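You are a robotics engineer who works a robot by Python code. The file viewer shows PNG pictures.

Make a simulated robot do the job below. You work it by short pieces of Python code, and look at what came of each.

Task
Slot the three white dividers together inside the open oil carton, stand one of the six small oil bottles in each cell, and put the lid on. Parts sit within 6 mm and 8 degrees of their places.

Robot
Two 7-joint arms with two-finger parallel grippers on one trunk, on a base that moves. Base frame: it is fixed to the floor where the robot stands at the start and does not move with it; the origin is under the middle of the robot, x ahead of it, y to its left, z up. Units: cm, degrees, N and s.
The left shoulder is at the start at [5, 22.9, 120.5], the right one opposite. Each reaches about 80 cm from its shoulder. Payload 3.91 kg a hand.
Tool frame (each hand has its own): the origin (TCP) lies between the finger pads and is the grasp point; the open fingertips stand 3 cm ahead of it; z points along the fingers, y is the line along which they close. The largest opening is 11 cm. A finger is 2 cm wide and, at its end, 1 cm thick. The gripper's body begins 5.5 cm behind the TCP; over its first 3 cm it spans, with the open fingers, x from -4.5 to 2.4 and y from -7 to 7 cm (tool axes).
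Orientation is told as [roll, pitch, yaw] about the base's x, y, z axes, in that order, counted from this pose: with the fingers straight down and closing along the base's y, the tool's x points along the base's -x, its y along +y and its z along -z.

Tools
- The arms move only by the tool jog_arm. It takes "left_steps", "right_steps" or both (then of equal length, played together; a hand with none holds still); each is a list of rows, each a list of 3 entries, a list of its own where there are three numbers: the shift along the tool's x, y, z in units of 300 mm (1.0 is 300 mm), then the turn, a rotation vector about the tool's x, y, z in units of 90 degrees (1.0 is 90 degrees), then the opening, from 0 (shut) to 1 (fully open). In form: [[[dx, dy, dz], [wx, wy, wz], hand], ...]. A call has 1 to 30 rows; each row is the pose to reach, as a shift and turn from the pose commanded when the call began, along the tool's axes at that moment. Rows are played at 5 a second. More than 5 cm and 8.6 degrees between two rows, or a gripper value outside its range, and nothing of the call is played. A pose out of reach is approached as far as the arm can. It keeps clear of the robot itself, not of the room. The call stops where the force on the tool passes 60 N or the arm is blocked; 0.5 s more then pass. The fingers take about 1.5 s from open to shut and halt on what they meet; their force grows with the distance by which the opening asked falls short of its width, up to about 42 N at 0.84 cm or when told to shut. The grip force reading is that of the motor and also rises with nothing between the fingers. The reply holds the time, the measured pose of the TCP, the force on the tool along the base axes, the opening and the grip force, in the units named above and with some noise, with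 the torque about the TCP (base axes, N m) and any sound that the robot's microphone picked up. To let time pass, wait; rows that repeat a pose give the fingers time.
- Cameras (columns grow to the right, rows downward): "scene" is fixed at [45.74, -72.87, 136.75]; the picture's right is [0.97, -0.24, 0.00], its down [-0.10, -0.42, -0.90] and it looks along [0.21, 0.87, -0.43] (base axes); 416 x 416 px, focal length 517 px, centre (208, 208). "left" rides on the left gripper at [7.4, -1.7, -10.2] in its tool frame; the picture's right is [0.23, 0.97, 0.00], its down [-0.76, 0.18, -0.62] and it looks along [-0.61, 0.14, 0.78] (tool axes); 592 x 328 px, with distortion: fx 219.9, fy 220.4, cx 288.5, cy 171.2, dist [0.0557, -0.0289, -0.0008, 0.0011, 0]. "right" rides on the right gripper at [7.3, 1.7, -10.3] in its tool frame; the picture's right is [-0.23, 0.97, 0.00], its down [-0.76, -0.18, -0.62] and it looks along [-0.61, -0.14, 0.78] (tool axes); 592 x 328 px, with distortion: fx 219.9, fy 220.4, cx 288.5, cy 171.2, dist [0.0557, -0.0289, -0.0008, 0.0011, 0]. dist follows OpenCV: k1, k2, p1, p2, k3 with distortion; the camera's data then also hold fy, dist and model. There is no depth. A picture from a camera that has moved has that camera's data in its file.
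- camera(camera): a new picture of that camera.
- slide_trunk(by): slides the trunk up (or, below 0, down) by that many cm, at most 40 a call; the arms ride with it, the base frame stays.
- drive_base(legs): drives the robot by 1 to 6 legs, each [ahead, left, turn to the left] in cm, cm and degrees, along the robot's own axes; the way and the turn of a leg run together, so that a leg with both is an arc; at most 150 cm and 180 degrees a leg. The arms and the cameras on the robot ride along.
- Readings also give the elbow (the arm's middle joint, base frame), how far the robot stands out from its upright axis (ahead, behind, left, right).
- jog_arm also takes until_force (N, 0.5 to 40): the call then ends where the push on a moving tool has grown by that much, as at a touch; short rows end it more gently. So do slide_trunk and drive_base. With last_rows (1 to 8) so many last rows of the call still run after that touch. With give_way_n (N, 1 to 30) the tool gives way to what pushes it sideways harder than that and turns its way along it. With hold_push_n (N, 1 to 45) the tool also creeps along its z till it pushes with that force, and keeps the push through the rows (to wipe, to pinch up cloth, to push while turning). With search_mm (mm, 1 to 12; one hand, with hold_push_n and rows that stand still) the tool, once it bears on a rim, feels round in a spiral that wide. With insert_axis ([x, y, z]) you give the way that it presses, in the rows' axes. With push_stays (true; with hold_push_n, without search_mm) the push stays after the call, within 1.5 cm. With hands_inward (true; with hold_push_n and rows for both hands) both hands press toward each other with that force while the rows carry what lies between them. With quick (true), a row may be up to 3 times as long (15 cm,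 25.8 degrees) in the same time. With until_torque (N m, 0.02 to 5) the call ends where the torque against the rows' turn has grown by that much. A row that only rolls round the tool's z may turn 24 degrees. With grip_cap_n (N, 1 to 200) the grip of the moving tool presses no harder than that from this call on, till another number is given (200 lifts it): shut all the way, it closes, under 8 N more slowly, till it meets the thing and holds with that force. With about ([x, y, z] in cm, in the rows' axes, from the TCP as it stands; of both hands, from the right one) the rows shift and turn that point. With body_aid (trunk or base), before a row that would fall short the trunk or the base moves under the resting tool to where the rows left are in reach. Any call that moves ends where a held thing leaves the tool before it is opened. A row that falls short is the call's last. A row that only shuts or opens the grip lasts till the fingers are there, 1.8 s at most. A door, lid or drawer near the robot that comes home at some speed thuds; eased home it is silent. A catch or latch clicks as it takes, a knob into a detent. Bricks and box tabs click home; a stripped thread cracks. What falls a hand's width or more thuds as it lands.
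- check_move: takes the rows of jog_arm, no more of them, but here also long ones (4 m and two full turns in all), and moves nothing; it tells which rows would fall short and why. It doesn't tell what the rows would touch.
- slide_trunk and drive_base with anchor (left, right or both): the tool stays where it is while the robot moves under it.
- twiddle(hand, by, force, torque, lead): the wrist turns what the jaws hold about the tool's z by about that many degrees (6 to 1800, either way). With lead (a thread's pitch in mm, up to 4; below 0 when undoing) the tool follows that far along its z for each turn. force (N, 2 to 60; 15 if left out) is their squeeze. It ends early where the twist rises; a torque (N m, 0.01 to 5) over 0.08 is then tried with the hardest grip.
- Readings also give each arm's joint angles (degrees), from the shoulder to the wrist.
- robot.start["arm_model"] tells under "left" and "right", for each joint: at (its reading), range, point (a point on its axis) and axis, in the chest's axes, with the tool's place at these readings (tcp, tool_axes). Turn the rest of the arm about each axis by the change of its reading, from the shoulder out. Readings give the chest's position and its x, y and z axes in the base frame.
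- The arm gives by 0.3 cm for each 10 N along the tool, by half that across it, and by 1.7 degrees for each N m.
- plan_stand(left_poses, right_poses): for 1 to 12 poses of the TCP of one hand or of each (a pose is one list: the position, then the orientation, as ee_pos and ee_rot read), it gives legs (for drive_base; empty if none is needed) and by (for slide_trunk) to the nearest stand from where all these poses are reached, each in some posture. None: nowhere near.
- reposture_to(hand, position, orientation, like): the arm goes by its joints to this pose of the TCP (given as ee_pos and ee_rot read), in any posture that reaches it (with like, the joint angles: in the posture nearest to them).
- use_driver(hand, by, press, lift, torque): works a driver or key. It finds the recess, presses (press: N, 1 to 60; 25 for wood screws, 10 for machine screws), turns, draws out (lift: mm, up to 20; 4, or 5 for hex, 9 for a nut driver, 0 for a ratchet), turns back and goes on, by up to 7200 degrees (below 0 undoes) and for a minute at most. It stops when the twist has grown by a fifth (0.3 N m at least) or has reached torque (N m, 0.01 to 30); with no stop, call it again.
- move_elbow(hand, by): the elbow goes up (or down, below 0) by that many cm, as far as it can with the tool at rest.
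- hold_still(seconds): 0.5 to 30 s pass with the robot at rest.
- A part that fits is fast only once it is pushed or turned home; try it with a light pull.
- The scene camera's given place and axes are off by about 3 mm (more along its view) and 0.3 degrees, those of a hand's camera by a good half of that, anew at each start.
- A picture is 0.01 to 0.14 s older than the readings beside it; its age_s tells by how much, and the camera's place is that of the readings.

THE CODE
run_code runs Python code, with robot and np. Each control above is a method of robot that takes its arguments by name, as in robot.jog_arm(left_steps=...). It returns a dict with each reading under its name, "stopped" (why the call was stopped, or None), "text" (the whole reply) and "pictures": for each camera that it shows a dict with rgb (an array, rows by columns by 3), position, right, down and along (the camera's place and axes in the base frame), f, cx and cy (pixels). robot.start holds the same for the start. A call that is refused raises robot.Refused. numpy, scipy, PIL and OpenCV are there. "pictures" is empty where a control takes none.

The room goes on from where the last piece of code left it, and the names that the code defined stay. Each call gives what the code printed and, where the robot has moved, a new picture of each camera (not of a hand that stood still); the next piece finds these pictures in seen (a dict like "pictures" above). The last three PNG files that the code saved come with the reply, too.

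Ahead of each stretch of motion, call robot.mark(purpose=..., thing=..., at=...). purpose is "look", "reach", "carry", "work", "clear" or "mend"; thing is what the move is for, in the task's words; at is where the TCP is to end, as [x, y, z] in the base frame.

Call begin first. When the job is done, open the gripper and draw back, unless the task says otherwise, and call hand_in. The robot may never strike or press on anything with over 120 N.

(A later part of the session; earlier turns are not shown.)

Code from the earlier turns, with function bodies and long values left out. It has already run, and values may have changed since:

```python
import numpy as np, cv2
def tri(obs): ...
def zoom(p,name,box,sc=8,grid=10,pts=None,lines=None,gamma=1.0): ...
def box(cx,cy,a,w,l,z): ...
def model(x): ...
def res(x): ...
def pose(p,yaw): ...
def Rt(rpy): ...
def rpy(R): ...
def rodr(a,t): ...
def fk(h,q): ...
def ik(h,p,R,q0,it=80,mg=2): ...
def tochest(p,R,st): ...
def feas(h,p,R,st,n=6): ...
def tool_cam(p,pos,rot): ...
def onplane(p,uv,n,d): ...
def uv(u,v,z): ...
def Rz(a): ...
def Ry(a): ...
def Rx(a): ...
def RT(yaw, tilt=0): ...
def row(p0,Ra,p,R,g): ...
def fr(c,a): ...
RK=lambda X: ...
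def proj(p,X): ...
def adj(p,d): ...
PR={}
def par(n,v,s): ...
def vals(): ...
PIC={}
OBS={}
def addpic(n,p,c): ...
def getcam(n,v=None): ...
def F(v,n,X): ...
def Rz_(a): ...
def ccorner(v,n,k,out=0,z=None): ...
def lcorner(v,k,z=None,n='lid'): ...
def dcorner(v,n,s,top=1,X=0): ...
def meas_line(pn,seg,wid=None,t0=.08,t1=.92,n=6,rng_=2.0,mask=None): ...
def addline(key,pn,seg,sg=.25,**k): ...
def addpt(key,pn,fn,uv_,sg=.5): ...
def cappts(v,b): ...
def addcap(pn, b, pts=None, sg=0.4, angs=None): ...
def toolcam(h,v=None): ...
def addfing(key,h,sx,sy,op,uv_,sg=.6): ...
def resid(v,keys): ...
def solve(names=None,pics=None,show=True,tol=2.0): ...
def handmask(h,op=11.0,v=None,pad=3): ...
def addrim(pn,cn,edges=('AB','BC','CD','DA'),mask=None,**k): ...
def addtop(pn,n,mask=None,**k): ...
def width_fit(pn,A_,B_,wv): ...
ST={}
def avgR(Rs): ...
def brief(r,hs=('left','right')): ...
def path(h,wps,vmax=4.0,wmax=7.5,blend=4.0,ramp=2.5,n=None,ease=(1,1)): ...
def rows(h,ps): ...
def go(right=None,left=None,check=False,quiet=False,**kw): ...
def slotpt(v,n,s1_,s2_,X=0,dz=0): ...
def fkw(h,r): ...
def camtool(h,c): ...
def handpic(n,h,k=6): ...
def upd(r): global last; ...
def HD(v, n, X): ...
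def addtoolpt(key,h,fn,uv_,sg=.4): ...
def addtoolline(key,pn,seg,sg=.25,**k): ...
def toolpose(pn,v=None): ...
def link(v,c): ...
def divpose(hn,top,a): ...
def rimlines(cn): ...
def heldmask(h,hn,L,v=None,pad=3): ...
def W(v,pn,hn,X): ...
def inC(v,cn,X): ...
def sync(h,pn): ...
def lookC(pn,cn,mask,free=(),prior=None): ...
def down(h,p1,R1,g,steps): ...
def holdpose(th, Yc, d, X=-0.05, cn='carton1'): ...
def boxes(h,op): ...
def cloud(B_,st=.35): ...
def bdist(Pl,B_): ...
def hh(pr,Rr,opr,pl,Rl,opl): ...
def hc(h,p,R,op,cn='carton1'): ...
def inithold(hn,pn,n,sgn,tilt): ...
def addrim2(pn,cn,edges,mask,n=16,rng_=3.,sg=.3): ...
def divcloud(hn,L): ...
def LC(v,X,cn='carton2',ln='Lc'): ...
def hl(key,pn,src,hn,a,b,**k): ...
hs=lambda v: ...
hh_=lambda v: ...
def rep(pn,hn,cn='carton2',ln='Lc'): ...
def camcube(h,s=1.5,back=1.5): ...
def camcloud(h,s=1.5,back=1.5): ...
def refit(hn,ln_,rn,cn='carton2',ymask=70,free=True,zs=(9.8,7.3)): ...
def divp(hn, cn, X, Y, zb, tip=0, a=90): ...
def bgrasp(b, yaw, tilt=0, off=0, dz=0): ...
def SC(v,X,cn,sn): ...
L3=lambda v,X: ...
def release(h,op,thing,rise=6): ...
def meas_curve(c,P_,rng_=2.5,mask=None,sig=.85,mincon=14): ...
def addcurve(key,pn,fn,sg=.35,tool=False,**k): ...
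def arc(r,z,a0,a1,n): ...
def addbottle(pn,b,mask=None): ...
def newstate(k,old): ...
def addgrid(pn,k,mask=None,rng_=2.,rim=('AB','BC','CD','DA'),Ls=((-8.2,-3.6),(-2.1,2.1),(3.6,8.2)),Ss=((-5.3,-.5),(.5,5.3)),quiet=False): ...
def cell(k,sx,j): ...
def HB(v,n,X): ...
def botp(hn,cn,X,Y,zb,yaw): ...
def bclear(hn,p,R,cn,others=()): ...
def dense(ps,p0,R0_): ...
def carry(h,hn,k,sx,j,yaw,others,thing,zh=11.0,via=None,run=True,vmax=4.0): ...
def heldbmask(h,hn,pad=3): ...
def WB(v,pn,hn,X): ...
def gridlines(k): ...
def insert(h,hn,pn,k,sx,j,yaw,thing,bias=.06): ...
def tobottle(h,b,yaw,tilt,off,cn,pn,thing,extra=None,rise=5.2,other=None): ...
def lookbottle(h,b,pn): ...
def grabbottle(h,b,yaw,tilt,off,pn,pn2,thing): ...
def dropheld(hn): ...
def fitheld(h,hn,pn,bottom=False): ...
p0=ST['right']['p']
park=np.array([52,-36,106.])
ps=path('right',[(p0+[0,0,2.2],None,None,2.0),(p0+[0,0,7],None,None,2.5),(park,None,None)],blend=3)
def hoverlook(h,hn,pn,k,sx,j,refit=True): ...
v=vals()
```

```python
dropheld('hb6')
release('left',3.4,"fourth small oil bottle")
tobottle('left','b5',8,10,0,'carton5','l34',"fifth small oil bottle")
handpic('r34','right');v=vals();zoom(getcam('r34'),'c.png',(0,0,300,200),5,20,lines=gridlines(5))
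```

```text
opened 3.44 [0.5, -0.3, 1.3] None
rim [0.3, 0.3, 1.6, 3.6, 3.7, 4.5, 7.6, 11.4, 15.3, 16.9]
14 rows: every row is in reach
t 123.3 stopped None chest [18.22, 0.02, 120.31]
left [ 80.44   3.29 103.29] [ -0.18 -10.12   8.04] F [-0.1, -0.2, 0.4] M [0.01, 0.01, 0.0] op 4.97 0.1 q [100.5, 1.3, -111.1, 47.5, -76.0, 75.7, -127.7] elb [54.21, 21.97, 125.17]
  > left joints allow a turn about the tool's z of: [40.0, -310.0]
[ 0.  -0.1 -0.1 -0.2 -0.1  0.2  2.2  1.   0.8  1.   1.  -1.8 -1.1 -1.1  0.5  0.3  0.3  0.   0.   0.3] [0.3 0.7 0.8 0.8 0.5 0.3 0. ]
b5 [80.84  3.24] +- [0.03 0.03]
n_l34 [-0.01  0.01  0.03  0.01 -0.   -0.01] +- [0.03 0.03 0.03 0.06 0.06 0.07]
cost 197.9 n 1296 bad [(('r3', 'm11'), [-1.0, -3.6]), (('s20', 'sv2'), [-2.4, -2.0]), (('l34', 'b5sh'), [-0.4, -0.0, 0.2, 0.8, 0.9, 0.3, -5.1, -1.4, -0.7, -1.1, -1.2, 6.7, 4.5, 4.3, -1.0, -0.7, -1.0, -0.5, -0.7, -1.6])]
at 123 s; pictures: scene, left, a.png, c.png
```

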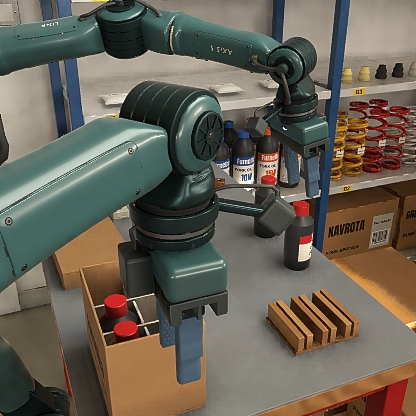

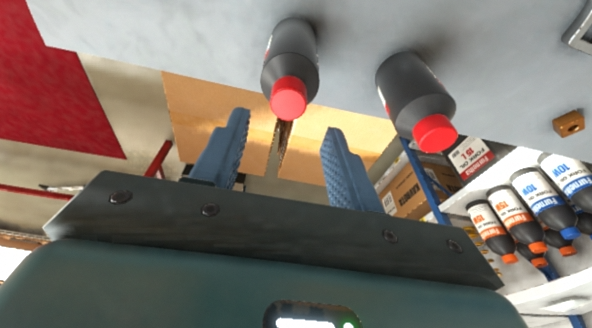

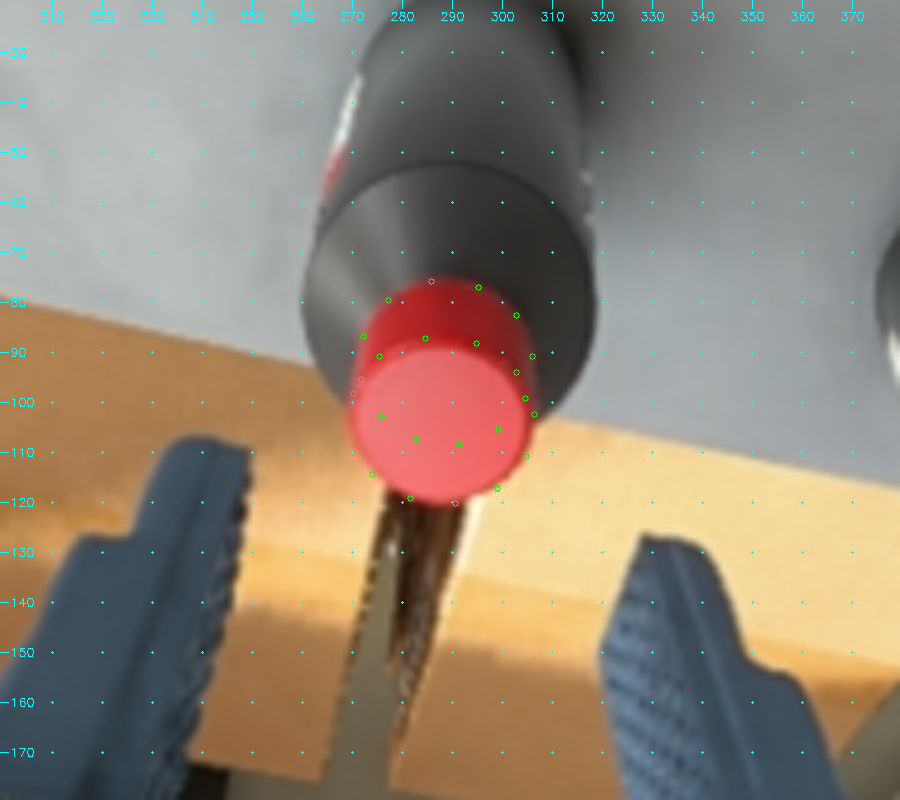

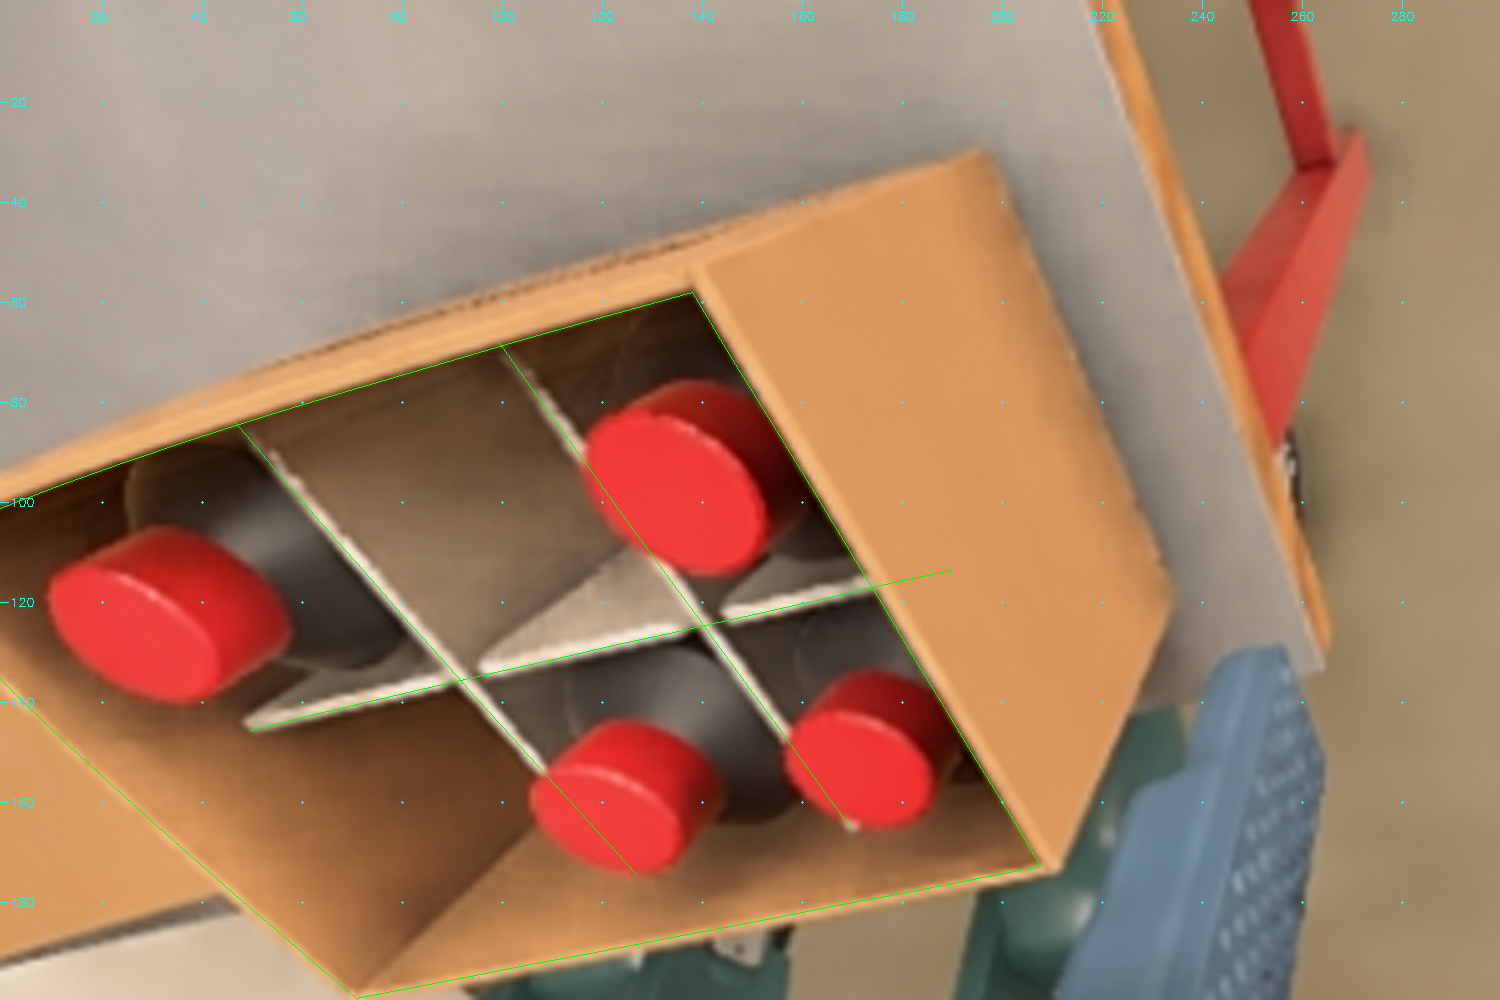

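```python
OBS.pop(('l34','b5sh'))
hn=grabbottle('left','b5',8,10,0,'l34','l35',"fifth small oil bottle")
r=carry('left','hb5',5,1,0,8,['b4'],"fifth small oil bottle")
hoverlook('left','hb5','l36',6,1,0)
```

```text
t 125.2 stopped None chest [18.23, 0.02, 120.31]
left [80.48  3.25 98.5 ] [  0.09 -10.28   8.04] F [0.4, 0.7, -0.5] M [-0.01, 0.0, 0.0] op 2.67 42.1 q [96.0, 0.7, -112.7, 47.0, -78.3, 71.7, -126.8] elb [54.56, 21.26, 122.65]
  > left joints allow a turn about the tool's z of: [40.0, -300.0]
expected [-0.01 -0.07  1.95] [-0.01  0.    1.95  0.   10.28]
[array([0.4, 0.4, 0.4, 0.5, 0.7, 0.5, 0.4]), array([-0.6, -0.2, -0.2, -0.5, -0.2, -0.5, -0.3])]
cost 14.4 n 124 bad []
hb5 [ 0.02 -0.    1.95 -0.   10.28] +- [0.02 0.02 0.04 0.08 0.12]
cost 14.5 n 124 bad []
clear [(26.34, 7.7), (26.34, 7.7), (26.19, 7.8), (25.59, 8.1), (24.71, 8.6), (23.31, 10.0), (19.94, 12.5), (16.22, 15.6), (12.59, 18.9), (9.14, 22.4), (5.87, 26.0), (3.1, 29.6), (2.5, 33.4), (2.37, 36.4), (1.28, 37.6), (0.53, 37.7), (0.53, 37.7), (0.53, 37.7)] min 0.53
19 rows: every row is in reach
t 129.1 stopped None chest [18.24, 0.01, 120.32]
left [ 52.19 -17.42 109.61] [  0.09 -10.26   8.07] F [0.0, -0.3, -2.4] M [0.05, 0.01, -0.01] op 2.67 41.9 q [121.5, -18.4, -102.0, 81.3, -66.3, 77.0, -77.6] elb [48.18, 11.21, 134.9]
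  > left joints allow a turn about the tool's z of: [90.0, -60.0]
[array([ 0. , -0.1, -0.1,  0. ,  0. ,  0. , -0.1]), array([-0.1, -0.8,  2.2,  1.7,  1.4,  0.2,  0.3])]
cost 25.9 n 138 bad [((None, 'hb5ctl36'), [0.4, 1.8, -4.1, -3.1, -2.5, -0.1, -0.3])]
hb5 [ 0.03 -0.    1.93 -0.   10.27] +- [0.02 0.01 0.04 0.08 0.12]
cost 27.1 n 138 bad [((None, 'hb5ctl36'), [0.6, 2.2, -4.4, -3.4, -2.4, -0.1, -0.1])]
l36 [('AB', [-1.0, -0.9, -0.8, -0.8, -0.8]), ('BC', [-0.4, -0.4, -0.5, -0.5]), ('CD', [0.4, 0.4, 0.6, 0.5, 0.6, 0.6, 0.6, 0.6, 0.5]), ('L', [-0.2, -0.2]), ('L', [-0.1, -0.3, -0.6]), ('L', [-0.1, -0.1, -0.2]), ('Sa', [-0.8])]
n_l36 [-0.03  0.02 -0.01  0.02  0.04  0.01] +- [0.03 0.03 0.03 0.06 0.06 0.06]
carton6 [ 49.86 -17.63   8.  ] +- [0.03 0.03 0.07]
Lc6 [-0.02 -0.   -0.25 -0.04] +- [0.02 0.06 0.13 0.09]
Sa6 [-0.    2.88  0.07 -0.08] +- [0.06 0.03 0.42 0.09]
Sb6 [-0.   -2.83  0.11 -0.  ] +- [0.06 0.07 0.42 0.09]
cost 2.0 n 27 bad []
bottom [ 2.67 -0.15 11.15] cap [ 2.67 -0.16 22.6 ] cell (array([2.83, 0.04]), (np.float64(5.43), np.float64(5.43)))
at 129 s; pictures: scene, left, h.png, a.png
```

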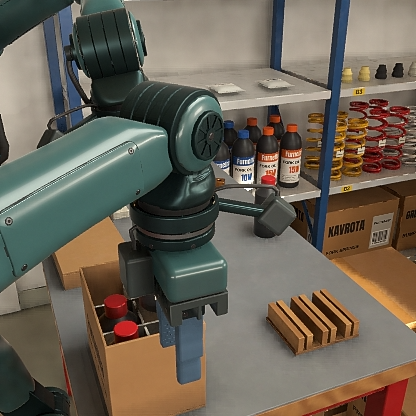

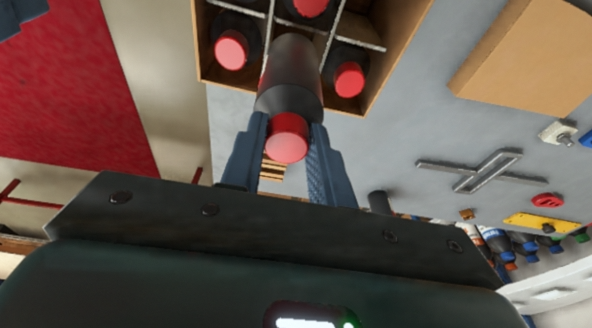

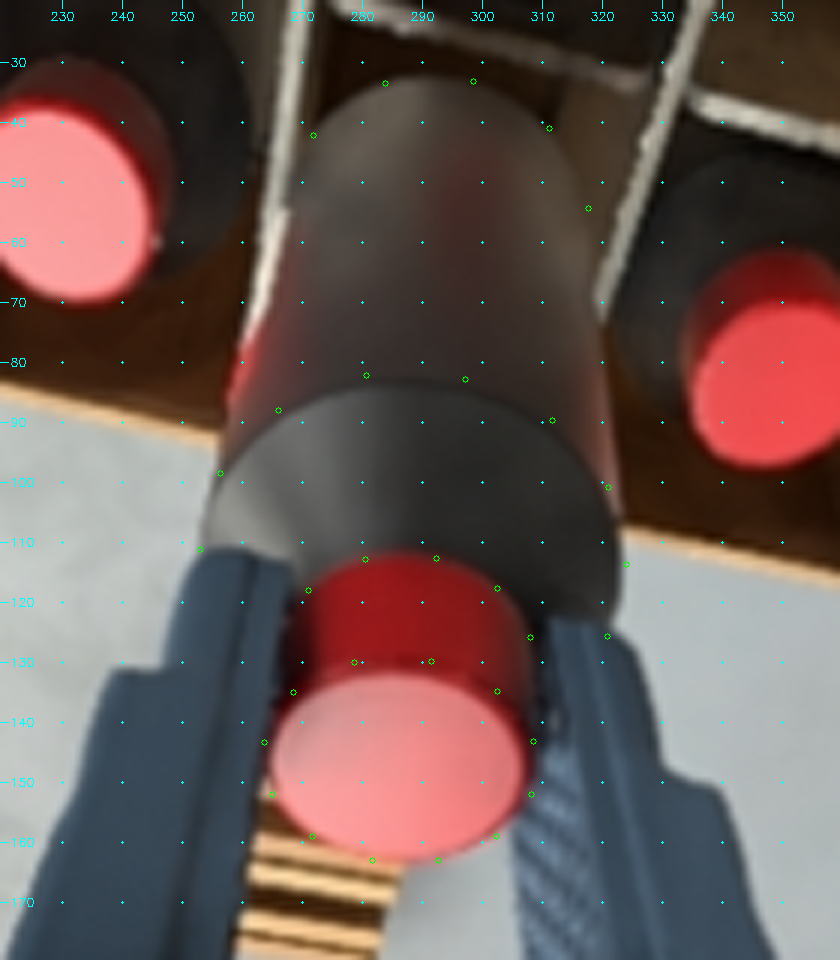

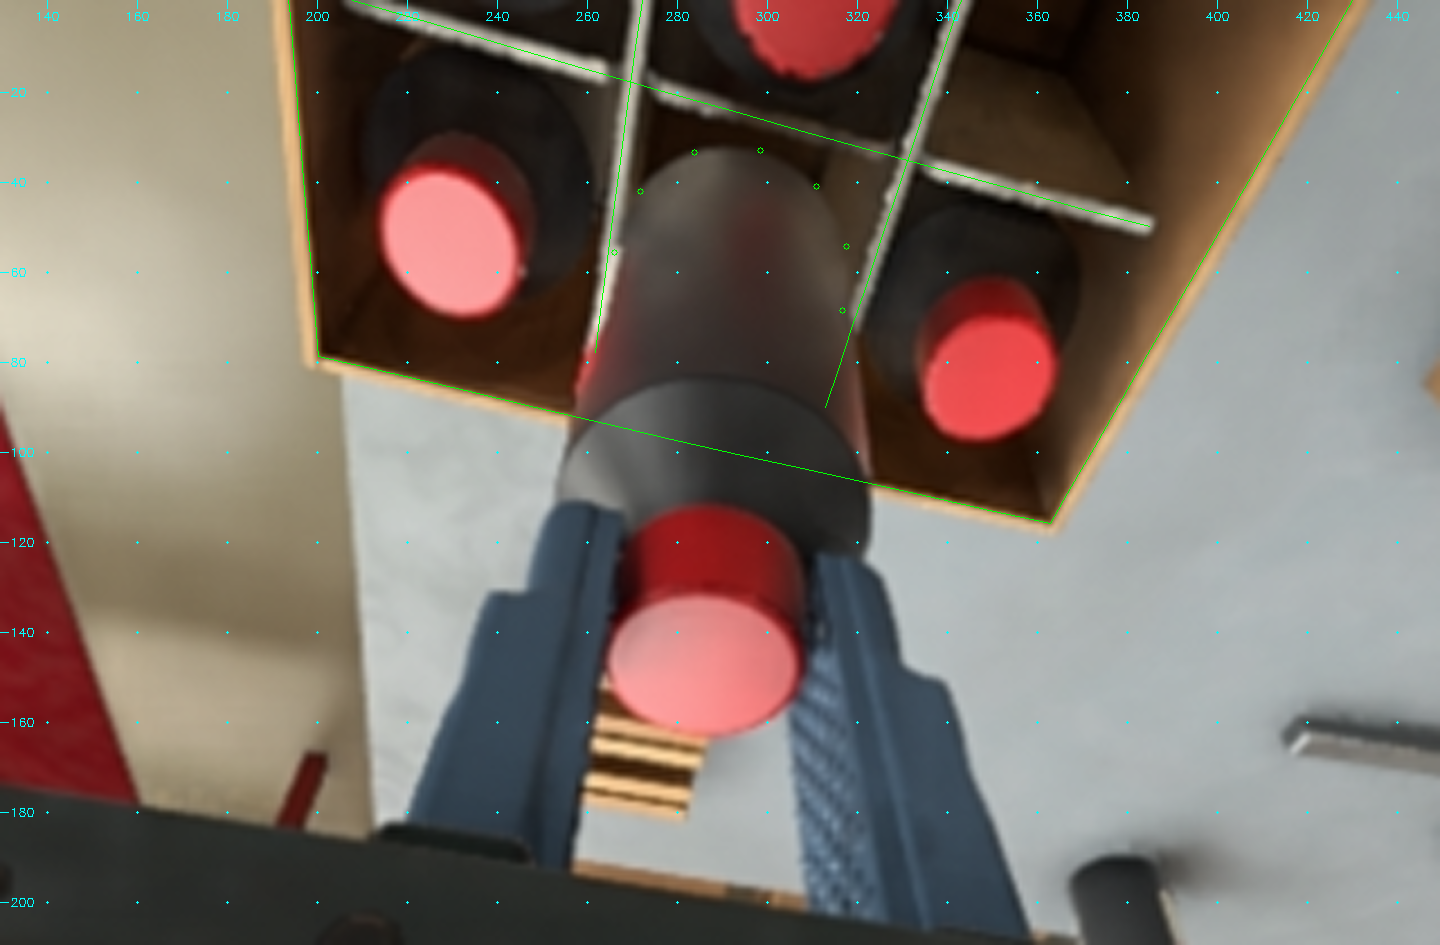

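```python
b=insert('left','hb5','l36',6,1,0,8,"fifth small oil bottle",bias=0.02)
```

```text
from [ 2.67 -0.15 11.15] to [2.83 0.04]
t 134.8 stopped stopped in row 24 (left hand): the force on the tool changed by as much as was asked; the commanded pose now lies on the row's line, as far along as the tool got chest [18.42, -0.03, 120.46]
left [ 52.35 -17.23  98.85] [  0.13 -10.33   8.04] F [0.5, 0.7, 0.3] M [0.01, -0.02, 0.01] op 2.67 42.1 q [108.3, -20.8, -110.0, 83.6, -79.0, 69.9, -71.1] elb [50.52, 10.29, 128.58]
  > left joints allow a turn about the tool's z of: [100.0, -240.0]
  > stopped in row 24 (left hand): the force on the tool changed by as much as was asked; the commanded pose now lies on the row's line, as far along as the tool got
bottom now [2.85 0.07 0.37] finger-wall 1.5313678090726581 1.5310412369115882
at 135 s; pictures: scene, left
```

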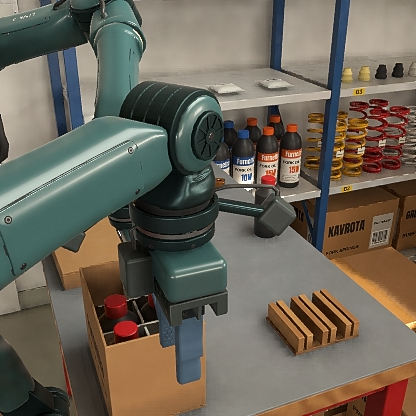

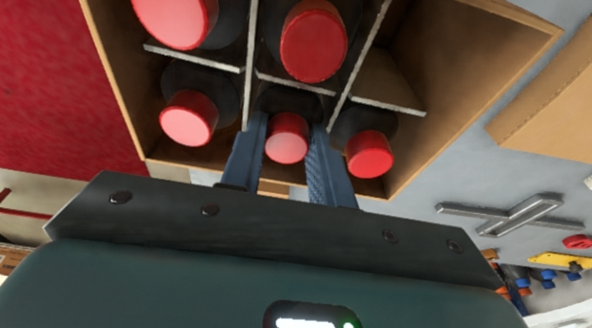

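```python
dropheld('hb5')
release('left',3.8,"fifth small oil bottle")
tobottle('left','b4',8,0,.3,'carton6','l37',"sixth small oil bottle")
handpic('r37','right');v=vals();zoom(getcam('r37'),'c.png',(0,0,300,200),5,20,lines=gridlines(6))
```

```text
opened 3.82 [0.3, -0.1, 0.1] None
rim [1.5, 1.5, 2.1, 3.6, 3.6, 3.9, 5.7, 8.0, 10.6, 13.7]
17 rows: every row is in reach
t 139.3 stopped None chest [18.45, 0.02, 120.57]
left [ 79.54  15.93 103.02] [-0.03  0.06  7.99] F [-0.4, 0.3, 0.7] M [0.04, -0.02, -0.01] op 4.96 0.1 q [99.9, 17.0, -109.6, 51.9, -72.1, 83.0, -139.9] elb [53.27, 30.21, 125.22]
  > left joints allow a turn about the tool's z of: [30.0, -320.0]
[ 0.7  0.3  0.  -0.2 -0.5 -1.2 -0.5 -0.7 -1.  -1.5 -1.2 -0.5  0.5  0.5  0.  -0.7 -0.2 -0.2  0.   0.4  0.5] [-0.5 -0.6 -0.8 -1.  -1.2 -1.  -1. ]
b4 [79.36 15.94] +- [0.04 0.04]
n_l37 [ 0.01 -0.01 -0.01 -0.01 -0.01 -0.01] +- [0.03 0.03 0.04 0.07 0.07 0.07]
cost 185.5 n 1331 bad [(('r3', 'm11'), [-1.0, -3.6]), (('s20', 'sv2'), [-2.4, -2.0])]
at 139 s; pictures: scene, left, a.png, c.png
```

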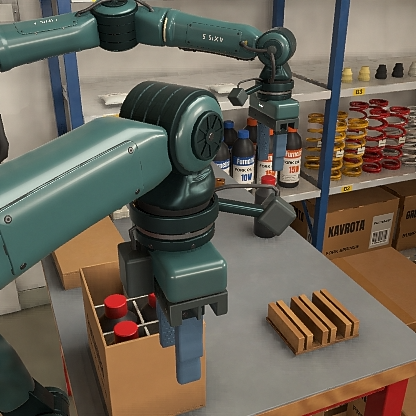

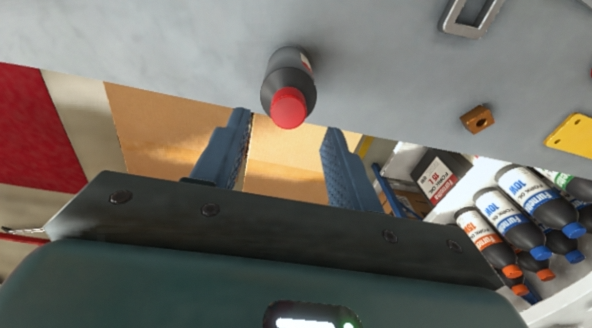

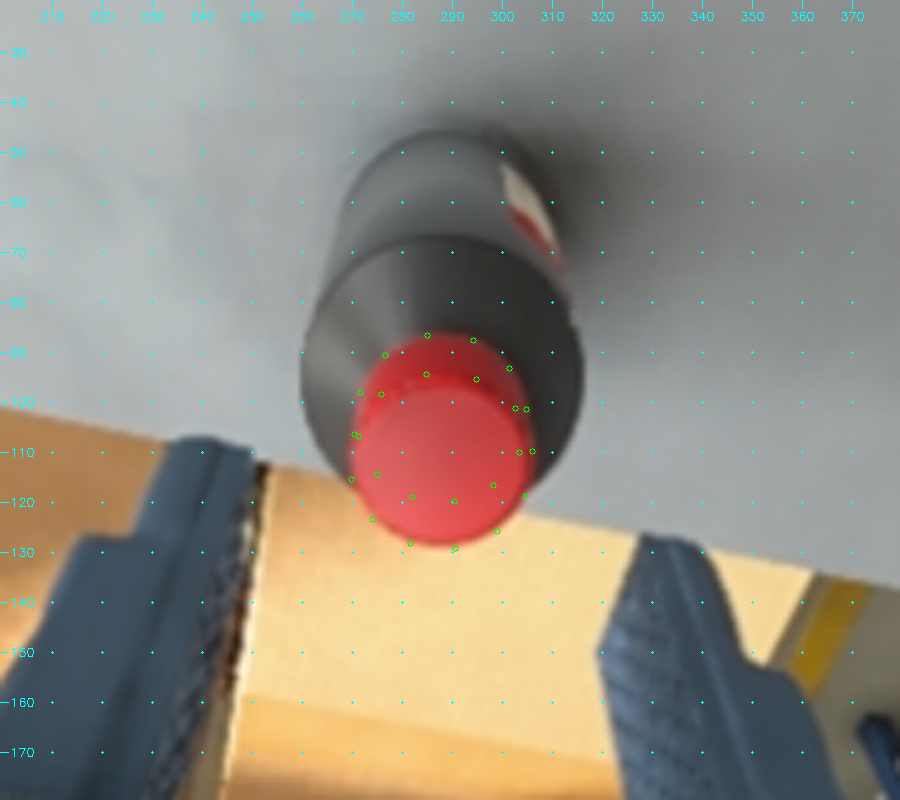

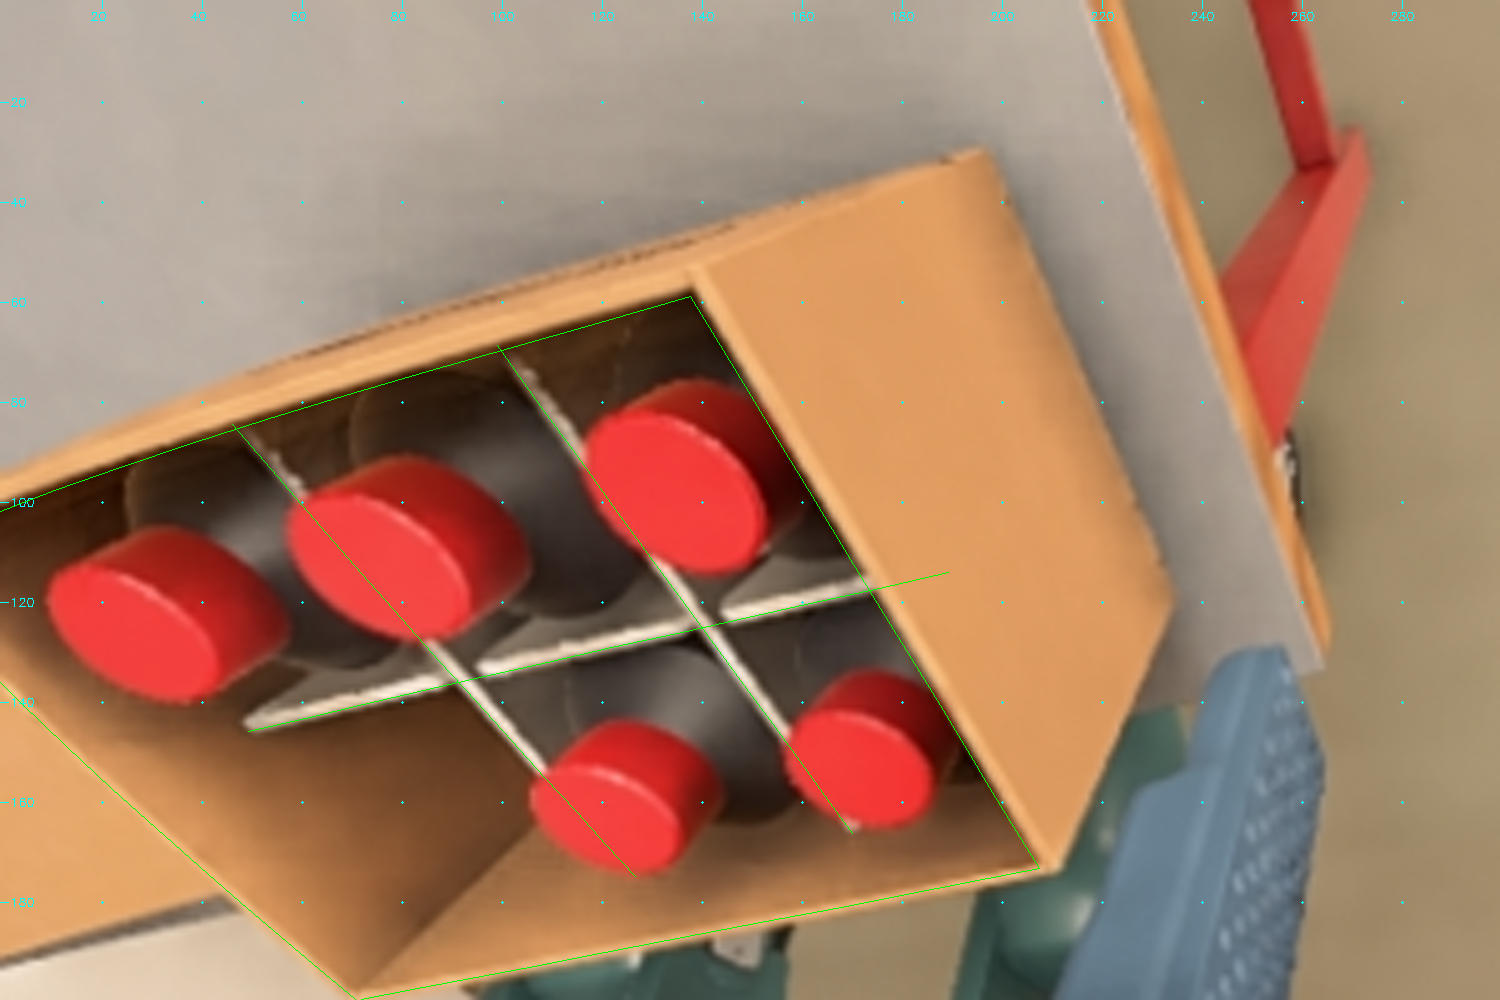

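```python
hn=grabbottle('left','b4',8,0,.3,'l37','l38',"sixth small oil bottle")
r=carry('left','hb4',6,-1,1,-36.8,[],"sixth small oil bottle",vmax=4.4)
hoverlook('left','hb4','l39',7,-1,1)
```

```text
t 141.2 stopped None chest [18.46, 0.02, 120.57]
left [79.7  16.11 98.68] [0.   0.02 8.05] F [0.0, 0.1, 0.3] M [0.03, -0.01, 0.01] op 2.66 41.9 q [95.5, 16.5, -110.3, 50.6, -73.8, 79.1, -140.3] elb [53.67, 29.78, 122.6]
  > left joints allow a turn about the tool's z of: [30.0, -320.0]
expected [ 0.36 -0.12  2.1 ] [ 0.36  0.    2.1   0.   -0.02]
[array([0.2, 0.4, 0.7, 0.8, 0.9, 0.7, 0.4]), array([-0.7, -0.7, -1. , -1. , -1. , -1.2, -1.2])]
cost 15.7 n 124 bad []
hb4 [ 0.39 -0.01  2.17  0.   -0.03] +- [0.02 0.01 0.04 0.08 0.12]
cost 15.4 n 125 bad []
clear [(32.44, 99.0), (32.44, 99.0), (32.28, 99.0), (31.61, 99.0), (30.62, 99.0), (28.57, 99.0), (24.41, 99.0), (20.15, 99.0), (15.89, 99.0), (11.7, 99.0), (7.61, 99.0), (3.93, 99.0), (2.5, 99.0), (2.5, 99.0), (2.4, 99.0), (1.31, 99.0), (0.48, 99.0), (0.48, 99.0), (0.48, 99.0)] min 0.48
20 rows: every row is in reach
t 145.4 stopped None chest [18.48, 0.05, 120.44]
left [ 46.9  -12.94 109.99] [ -0.1    0.15 -36.91] F [0.8, 0.4, -1.7] M [-0.01, 0.01, 0.0] op 2.66 41.5 q [117.1, -8.3, -95.7, 96.2, -63.7, 78.3, -116.5] elb [50.61, 16.76, 134.15]
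  > left joints allow a turn about the tool's z of: [60.0, -180.0]
[array([ 0. ,  0.2,  0. ,  0.2, -0.1,  0.2, -0.1,  0.2]), array([ 0.5,  0. , -0.1, -0.1])]
cost 16.6 n 137 bad []
hb4 [ 0.39 -0.01  2.16  0.   -0.03] +- [0.02 0.01 0.04 0.08 0.12]
cost 16.5 n 137 bad []
l39 [('BC', [0.2, 0.2]), ('CD', [-0.5, -0.5, -0.6, -0.5, -0.6, -0.4, -0.5, -0.4, -0.3]), ('DA', [-0.4, -0.4, -0.4, -0.4, -0.4, -0.3]), ('Sb', [0.6])]
n_l39 [ 0.01 -0.02 -0.01 -0.03 -0.02  0.  ] +- [0.03 0.03 0.03 0.06 0.06 0.07]
carton7 [ 49.87 -17.64   7.98] +- [0.03 0.03 0.07]
Lc7 [-0.02 -0.   -0.25 -0.04] +- [0.07 0.06 0.3  0.09]
Sa7 [-0.    2.88  0.07 -0.08] +- [0.06 0.07 0.42 0.09]
Sb7 [-0.   -2.85  0.15  0.  ] +- [0.06 0.05 0.4  0.09]
cost 0.8 n 18 bad []
bottom [-2.64  5.36 11.25] cap [-2.6   5.36 22.7 ] cell (array([-2.85,  5.71]), (np.float64(5.39), np.float64(5.34)))
at 145 s; pictures: scene, left, h.png, a.png
```

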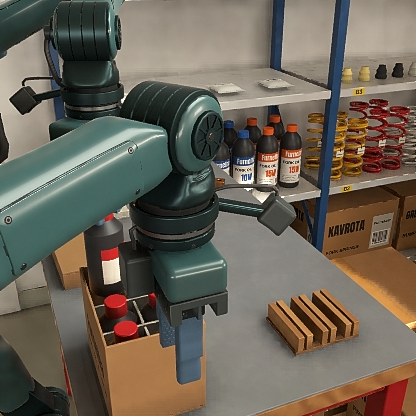

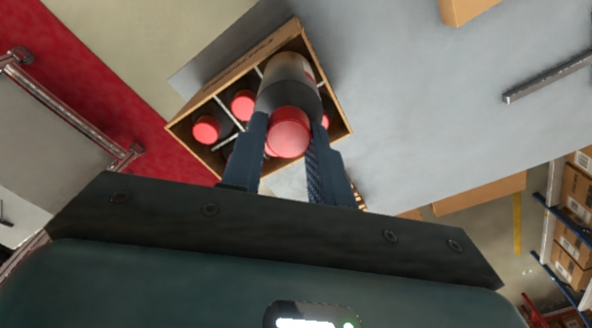

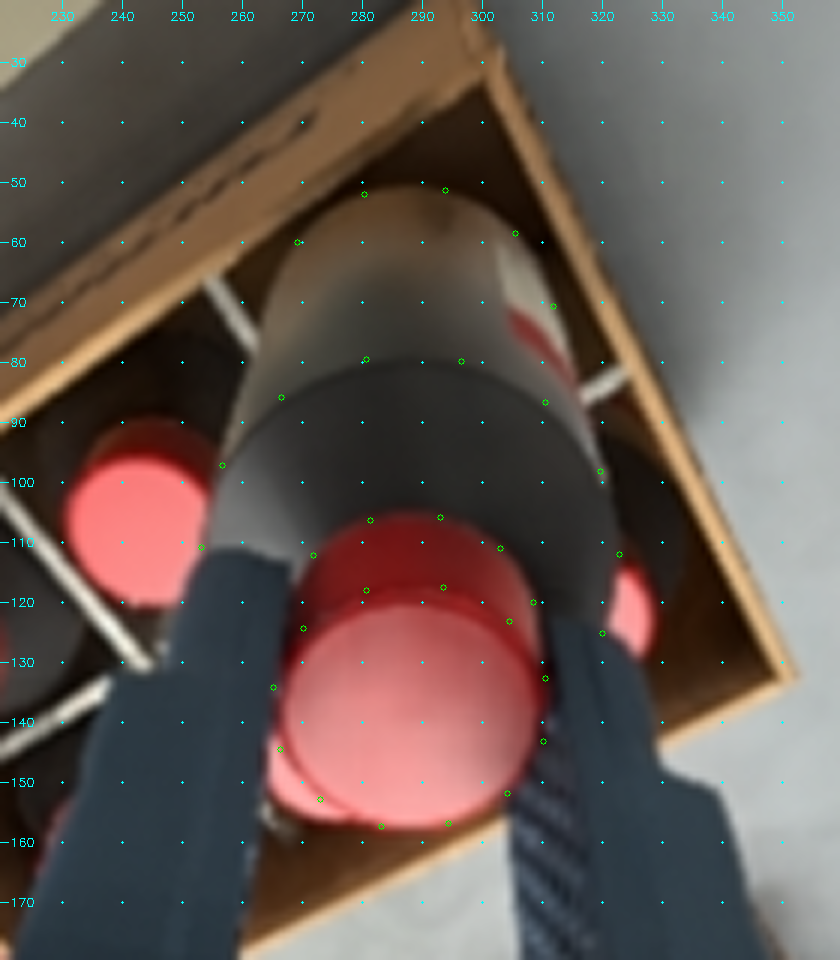

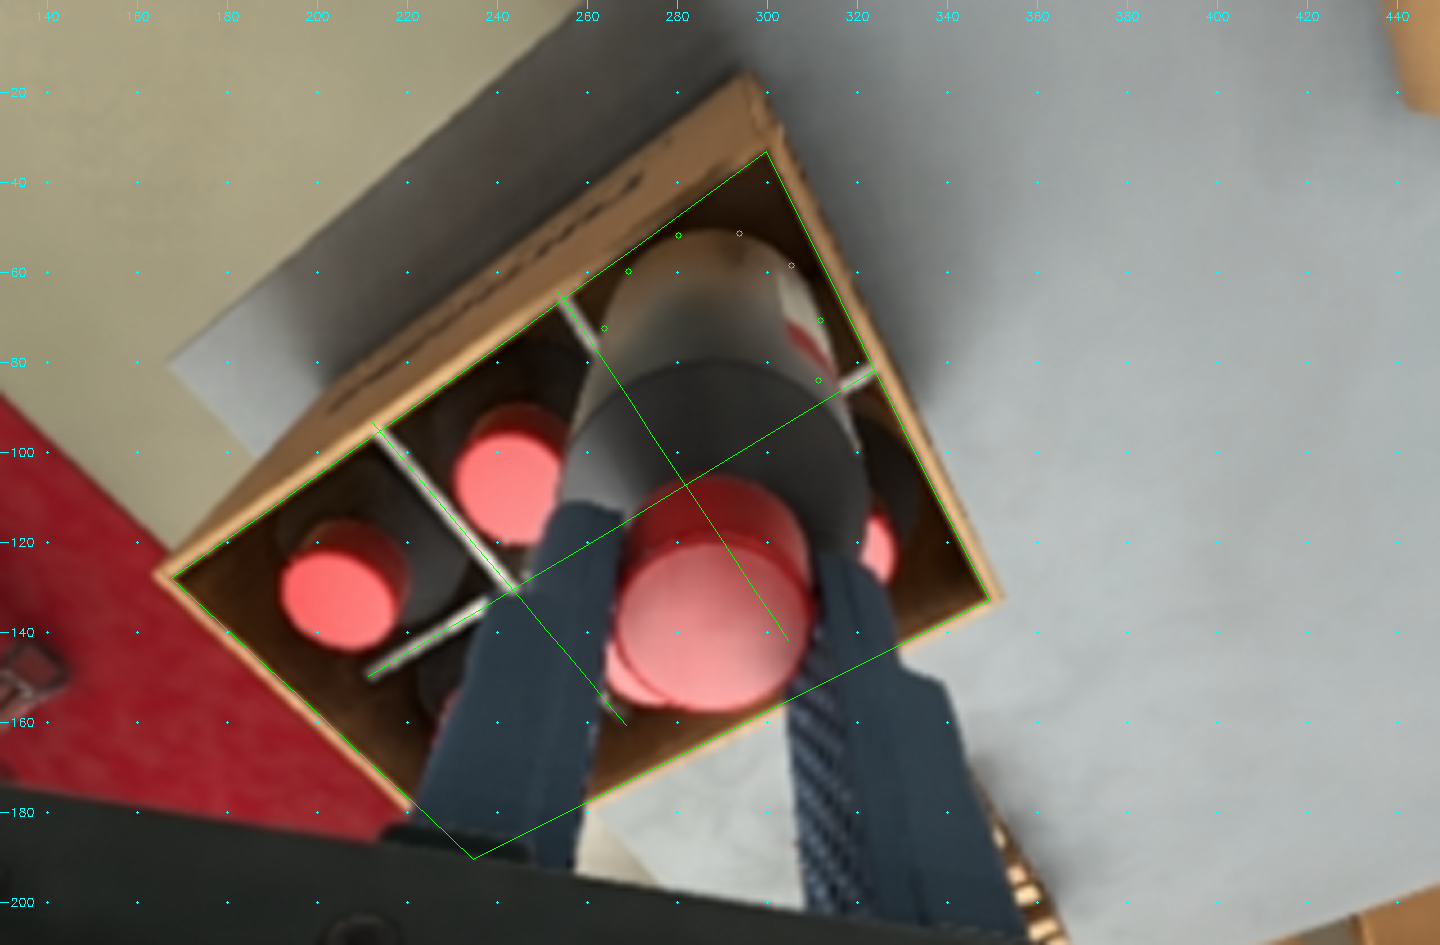

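```python
b=insert('left','hb4','l39',7,-1,1,-36.8,"sixth small oil bottle",bias=0.03)
```

```text
from [-2.64  5.36 11.25] to [-2.85  5.71]
t 150.6 stopped None chest [18.29, -0.06, 120.57]
left [ 46.72 -12.61  99.07] [ -0.05   0.14 -36.89] F [-0.9, -0.1, 2.0] M [0.02, 0.01, -0.02] op 2.66 42.4 q [108.2, -11.8, -107.7, 99.1, -74.3, 66.8, -112.0] elb [52.05, 14.76, 129.51]
  > left joints allow a turn about the tool's z of: [60.0, -150.0]
bottom now [-2.73  5.69  0.33] finger-wall 0.6204545745798544 0.41140939352237815
at 151 s; pictures: scene, left
```

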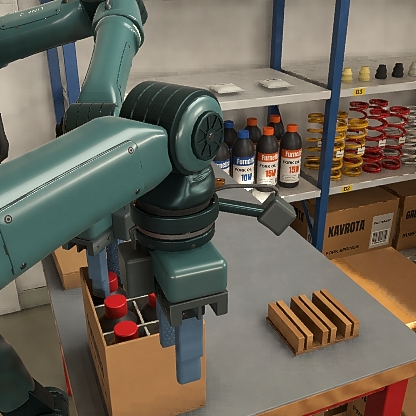

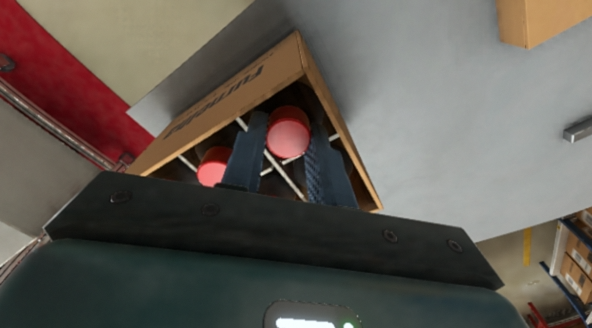

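```python
dropheld('hb4')
release('left',3.4,"sixth small oil bottle")
p0=ST['left']['p']
r=go(left=path('left',[(p0+[0,0,2.2],None,None,2.0),(p0+[0,0,7.5],None,None,2.5)],blend=1,ramp=1.5))
def lidedges(pn,edges,ln='lid',mask=None,rng_=2.5,sg=.3):
    o=[]
    for e in edges:
        if e[0]=='v': seg=lambda v,e=e:(lcorner(v,e[1],0,ln),lcorner(v,e[1],None,ln));n=2
        else: seg=lambda v,e=e:(lcorner(v,e[0],0 if len(e)>2 else None,ln),lcorner(v,e[1],0 if len(e)>2 else None,ln));n=6
        o.append((e,np.round(addline('lid'+e,pn,seg,n=n,mask=mask,rng_=rng_,sg=sg),1).tolist()))
    print(pn,o)
lidedges('l13',['BC','CD','DA','ABb']);lidedges('r30',['CD','DA','ABb','BCb'],mask=handmask('right',2.7));lidedges('l33',['CD','DA','ABb'],mask=handmask('left',2.7));lidedges('l0',['AB','BC','CD']);lidedges('r0',['BC','DAb','ABb','vB']);lidedges('s25',['BC','CD']);lidedges('l36',['BC','ABb'])
solve(['lid','ldim','n_l13','n_r30','n_l33','n_l0','n_r0','n_l36'],show=['lid','ldim'])
v=vals();LL=lambda v,ln='lid':[(lcorner(v,a,z,ln),lcorner(v,b,z,ln)) for a,b in('AB','BC','CD','DA') for z in(0,None)]
zoom(getcam('r30'),'a.png',(0,20,180,170),7,10,lines=LL(v));zoom(getcam('l13'),'b.png',(385,55,560,185),7,10,lines=LL(v))
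handpic('r40','right');zoom(getcam('r40'),'c.png',(0,0,300,200),5,20)
```

```text
opened 3.43 [-0.4, -0.4, 0.3] None
t 152.4 stopped None chest [18.3, -0.07, 120.56]
left [ 46.6  -12.62 106.37] [ -0.07   0.06 -36.89] F [-0.2, 0.0, -0.2] M [0.0, -0.02, 0.01] op 3.43 0.1 q [113.8, -8.8, -99.0, 98.8, -67.8, 74.7, -114.2] elb [51.17, 16.22, 132.4]
  > left joints allow a turn about the tool's z of: [60.0, -190.0]
l13 [('BC', [0.3, 0.3, 0.3, 0.3, 0.4, 0.4]), ('CD', [0.3, 0.3, 0.3, 0.3, 0.3, 0.3]), ('DA', [0.0, 0.2, 0.2, 0.2, 0.2, 0.1]), ('ABb', [0.2, 0.0, 0.1, 0.0, 0.3])]
r30 [('CD', [0.1, 0.2, 0.1, 0.1, 0.2]), ('DA', [-0.1, -0.0, -0.1, -0.0, -0.1, -0.1]), ('ABb', [0.1, 0.2, 0.2, 0.2, 0.2, 0.3]), ('BCb', [2.4, 2.3, 2.2, 2.3, 2.2])]
l33 [('CD', [0.1, 0.1]), ('DA', [-0.2, 0.0, 0.0, 0.1, 0.1, 0.2]), ('ABb', [0.4, 0.3, 0.4, 0.4])]
l0 [('AB', [0.5, 0.4, 0.4, 0.5, 0.4, 0.4]), ('BC', [0.2, 0.1, 0.2, 0.1, 0.2, 0.2]), ('CD', [0.0, 0.1, 0.2, 0.2, 0.2, 0.2])]
r0 [('BC', [0.4, 0.4, 0.4, 0.4, 0.6, 0.6]), ('DAb', [-0.1, -0.1, 0.0]), ('ABb', [0.2, -0.0, -0.0, 0.2, 0.0]), ('vB', [-0.0, 0.1])]
s25 [('BC', [0.3, 0.3, 0.2]), ('CD', [0.4, 0.2, 0.3, 0.2, 0.4, 0.3])]
l36 [('BC', [0.4, 0.4, 0.4, 0.4, 0.4, 0.5]), ('ABb', [0.4, 0.5, 0.5, 0.4, 0.5])]
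lid [43.86 14.91 10.86] +- [0.01 0.02 0.07]
ldim [12.62 18.3   3.28] +- [0.02 0.03 0.03]
cost 221.2 n 1460 bad [(('r3', 'm11'), [-1.0, -3.6]), (('s20', 'sv2'), [-2.4, -2.0]), (('r30', 'lidBCb'), [-2.8, -2.4, -2.3, -2.4, -1.9])]
at 152 s; pictures: scene, left, a.png, b.png, c.png
```

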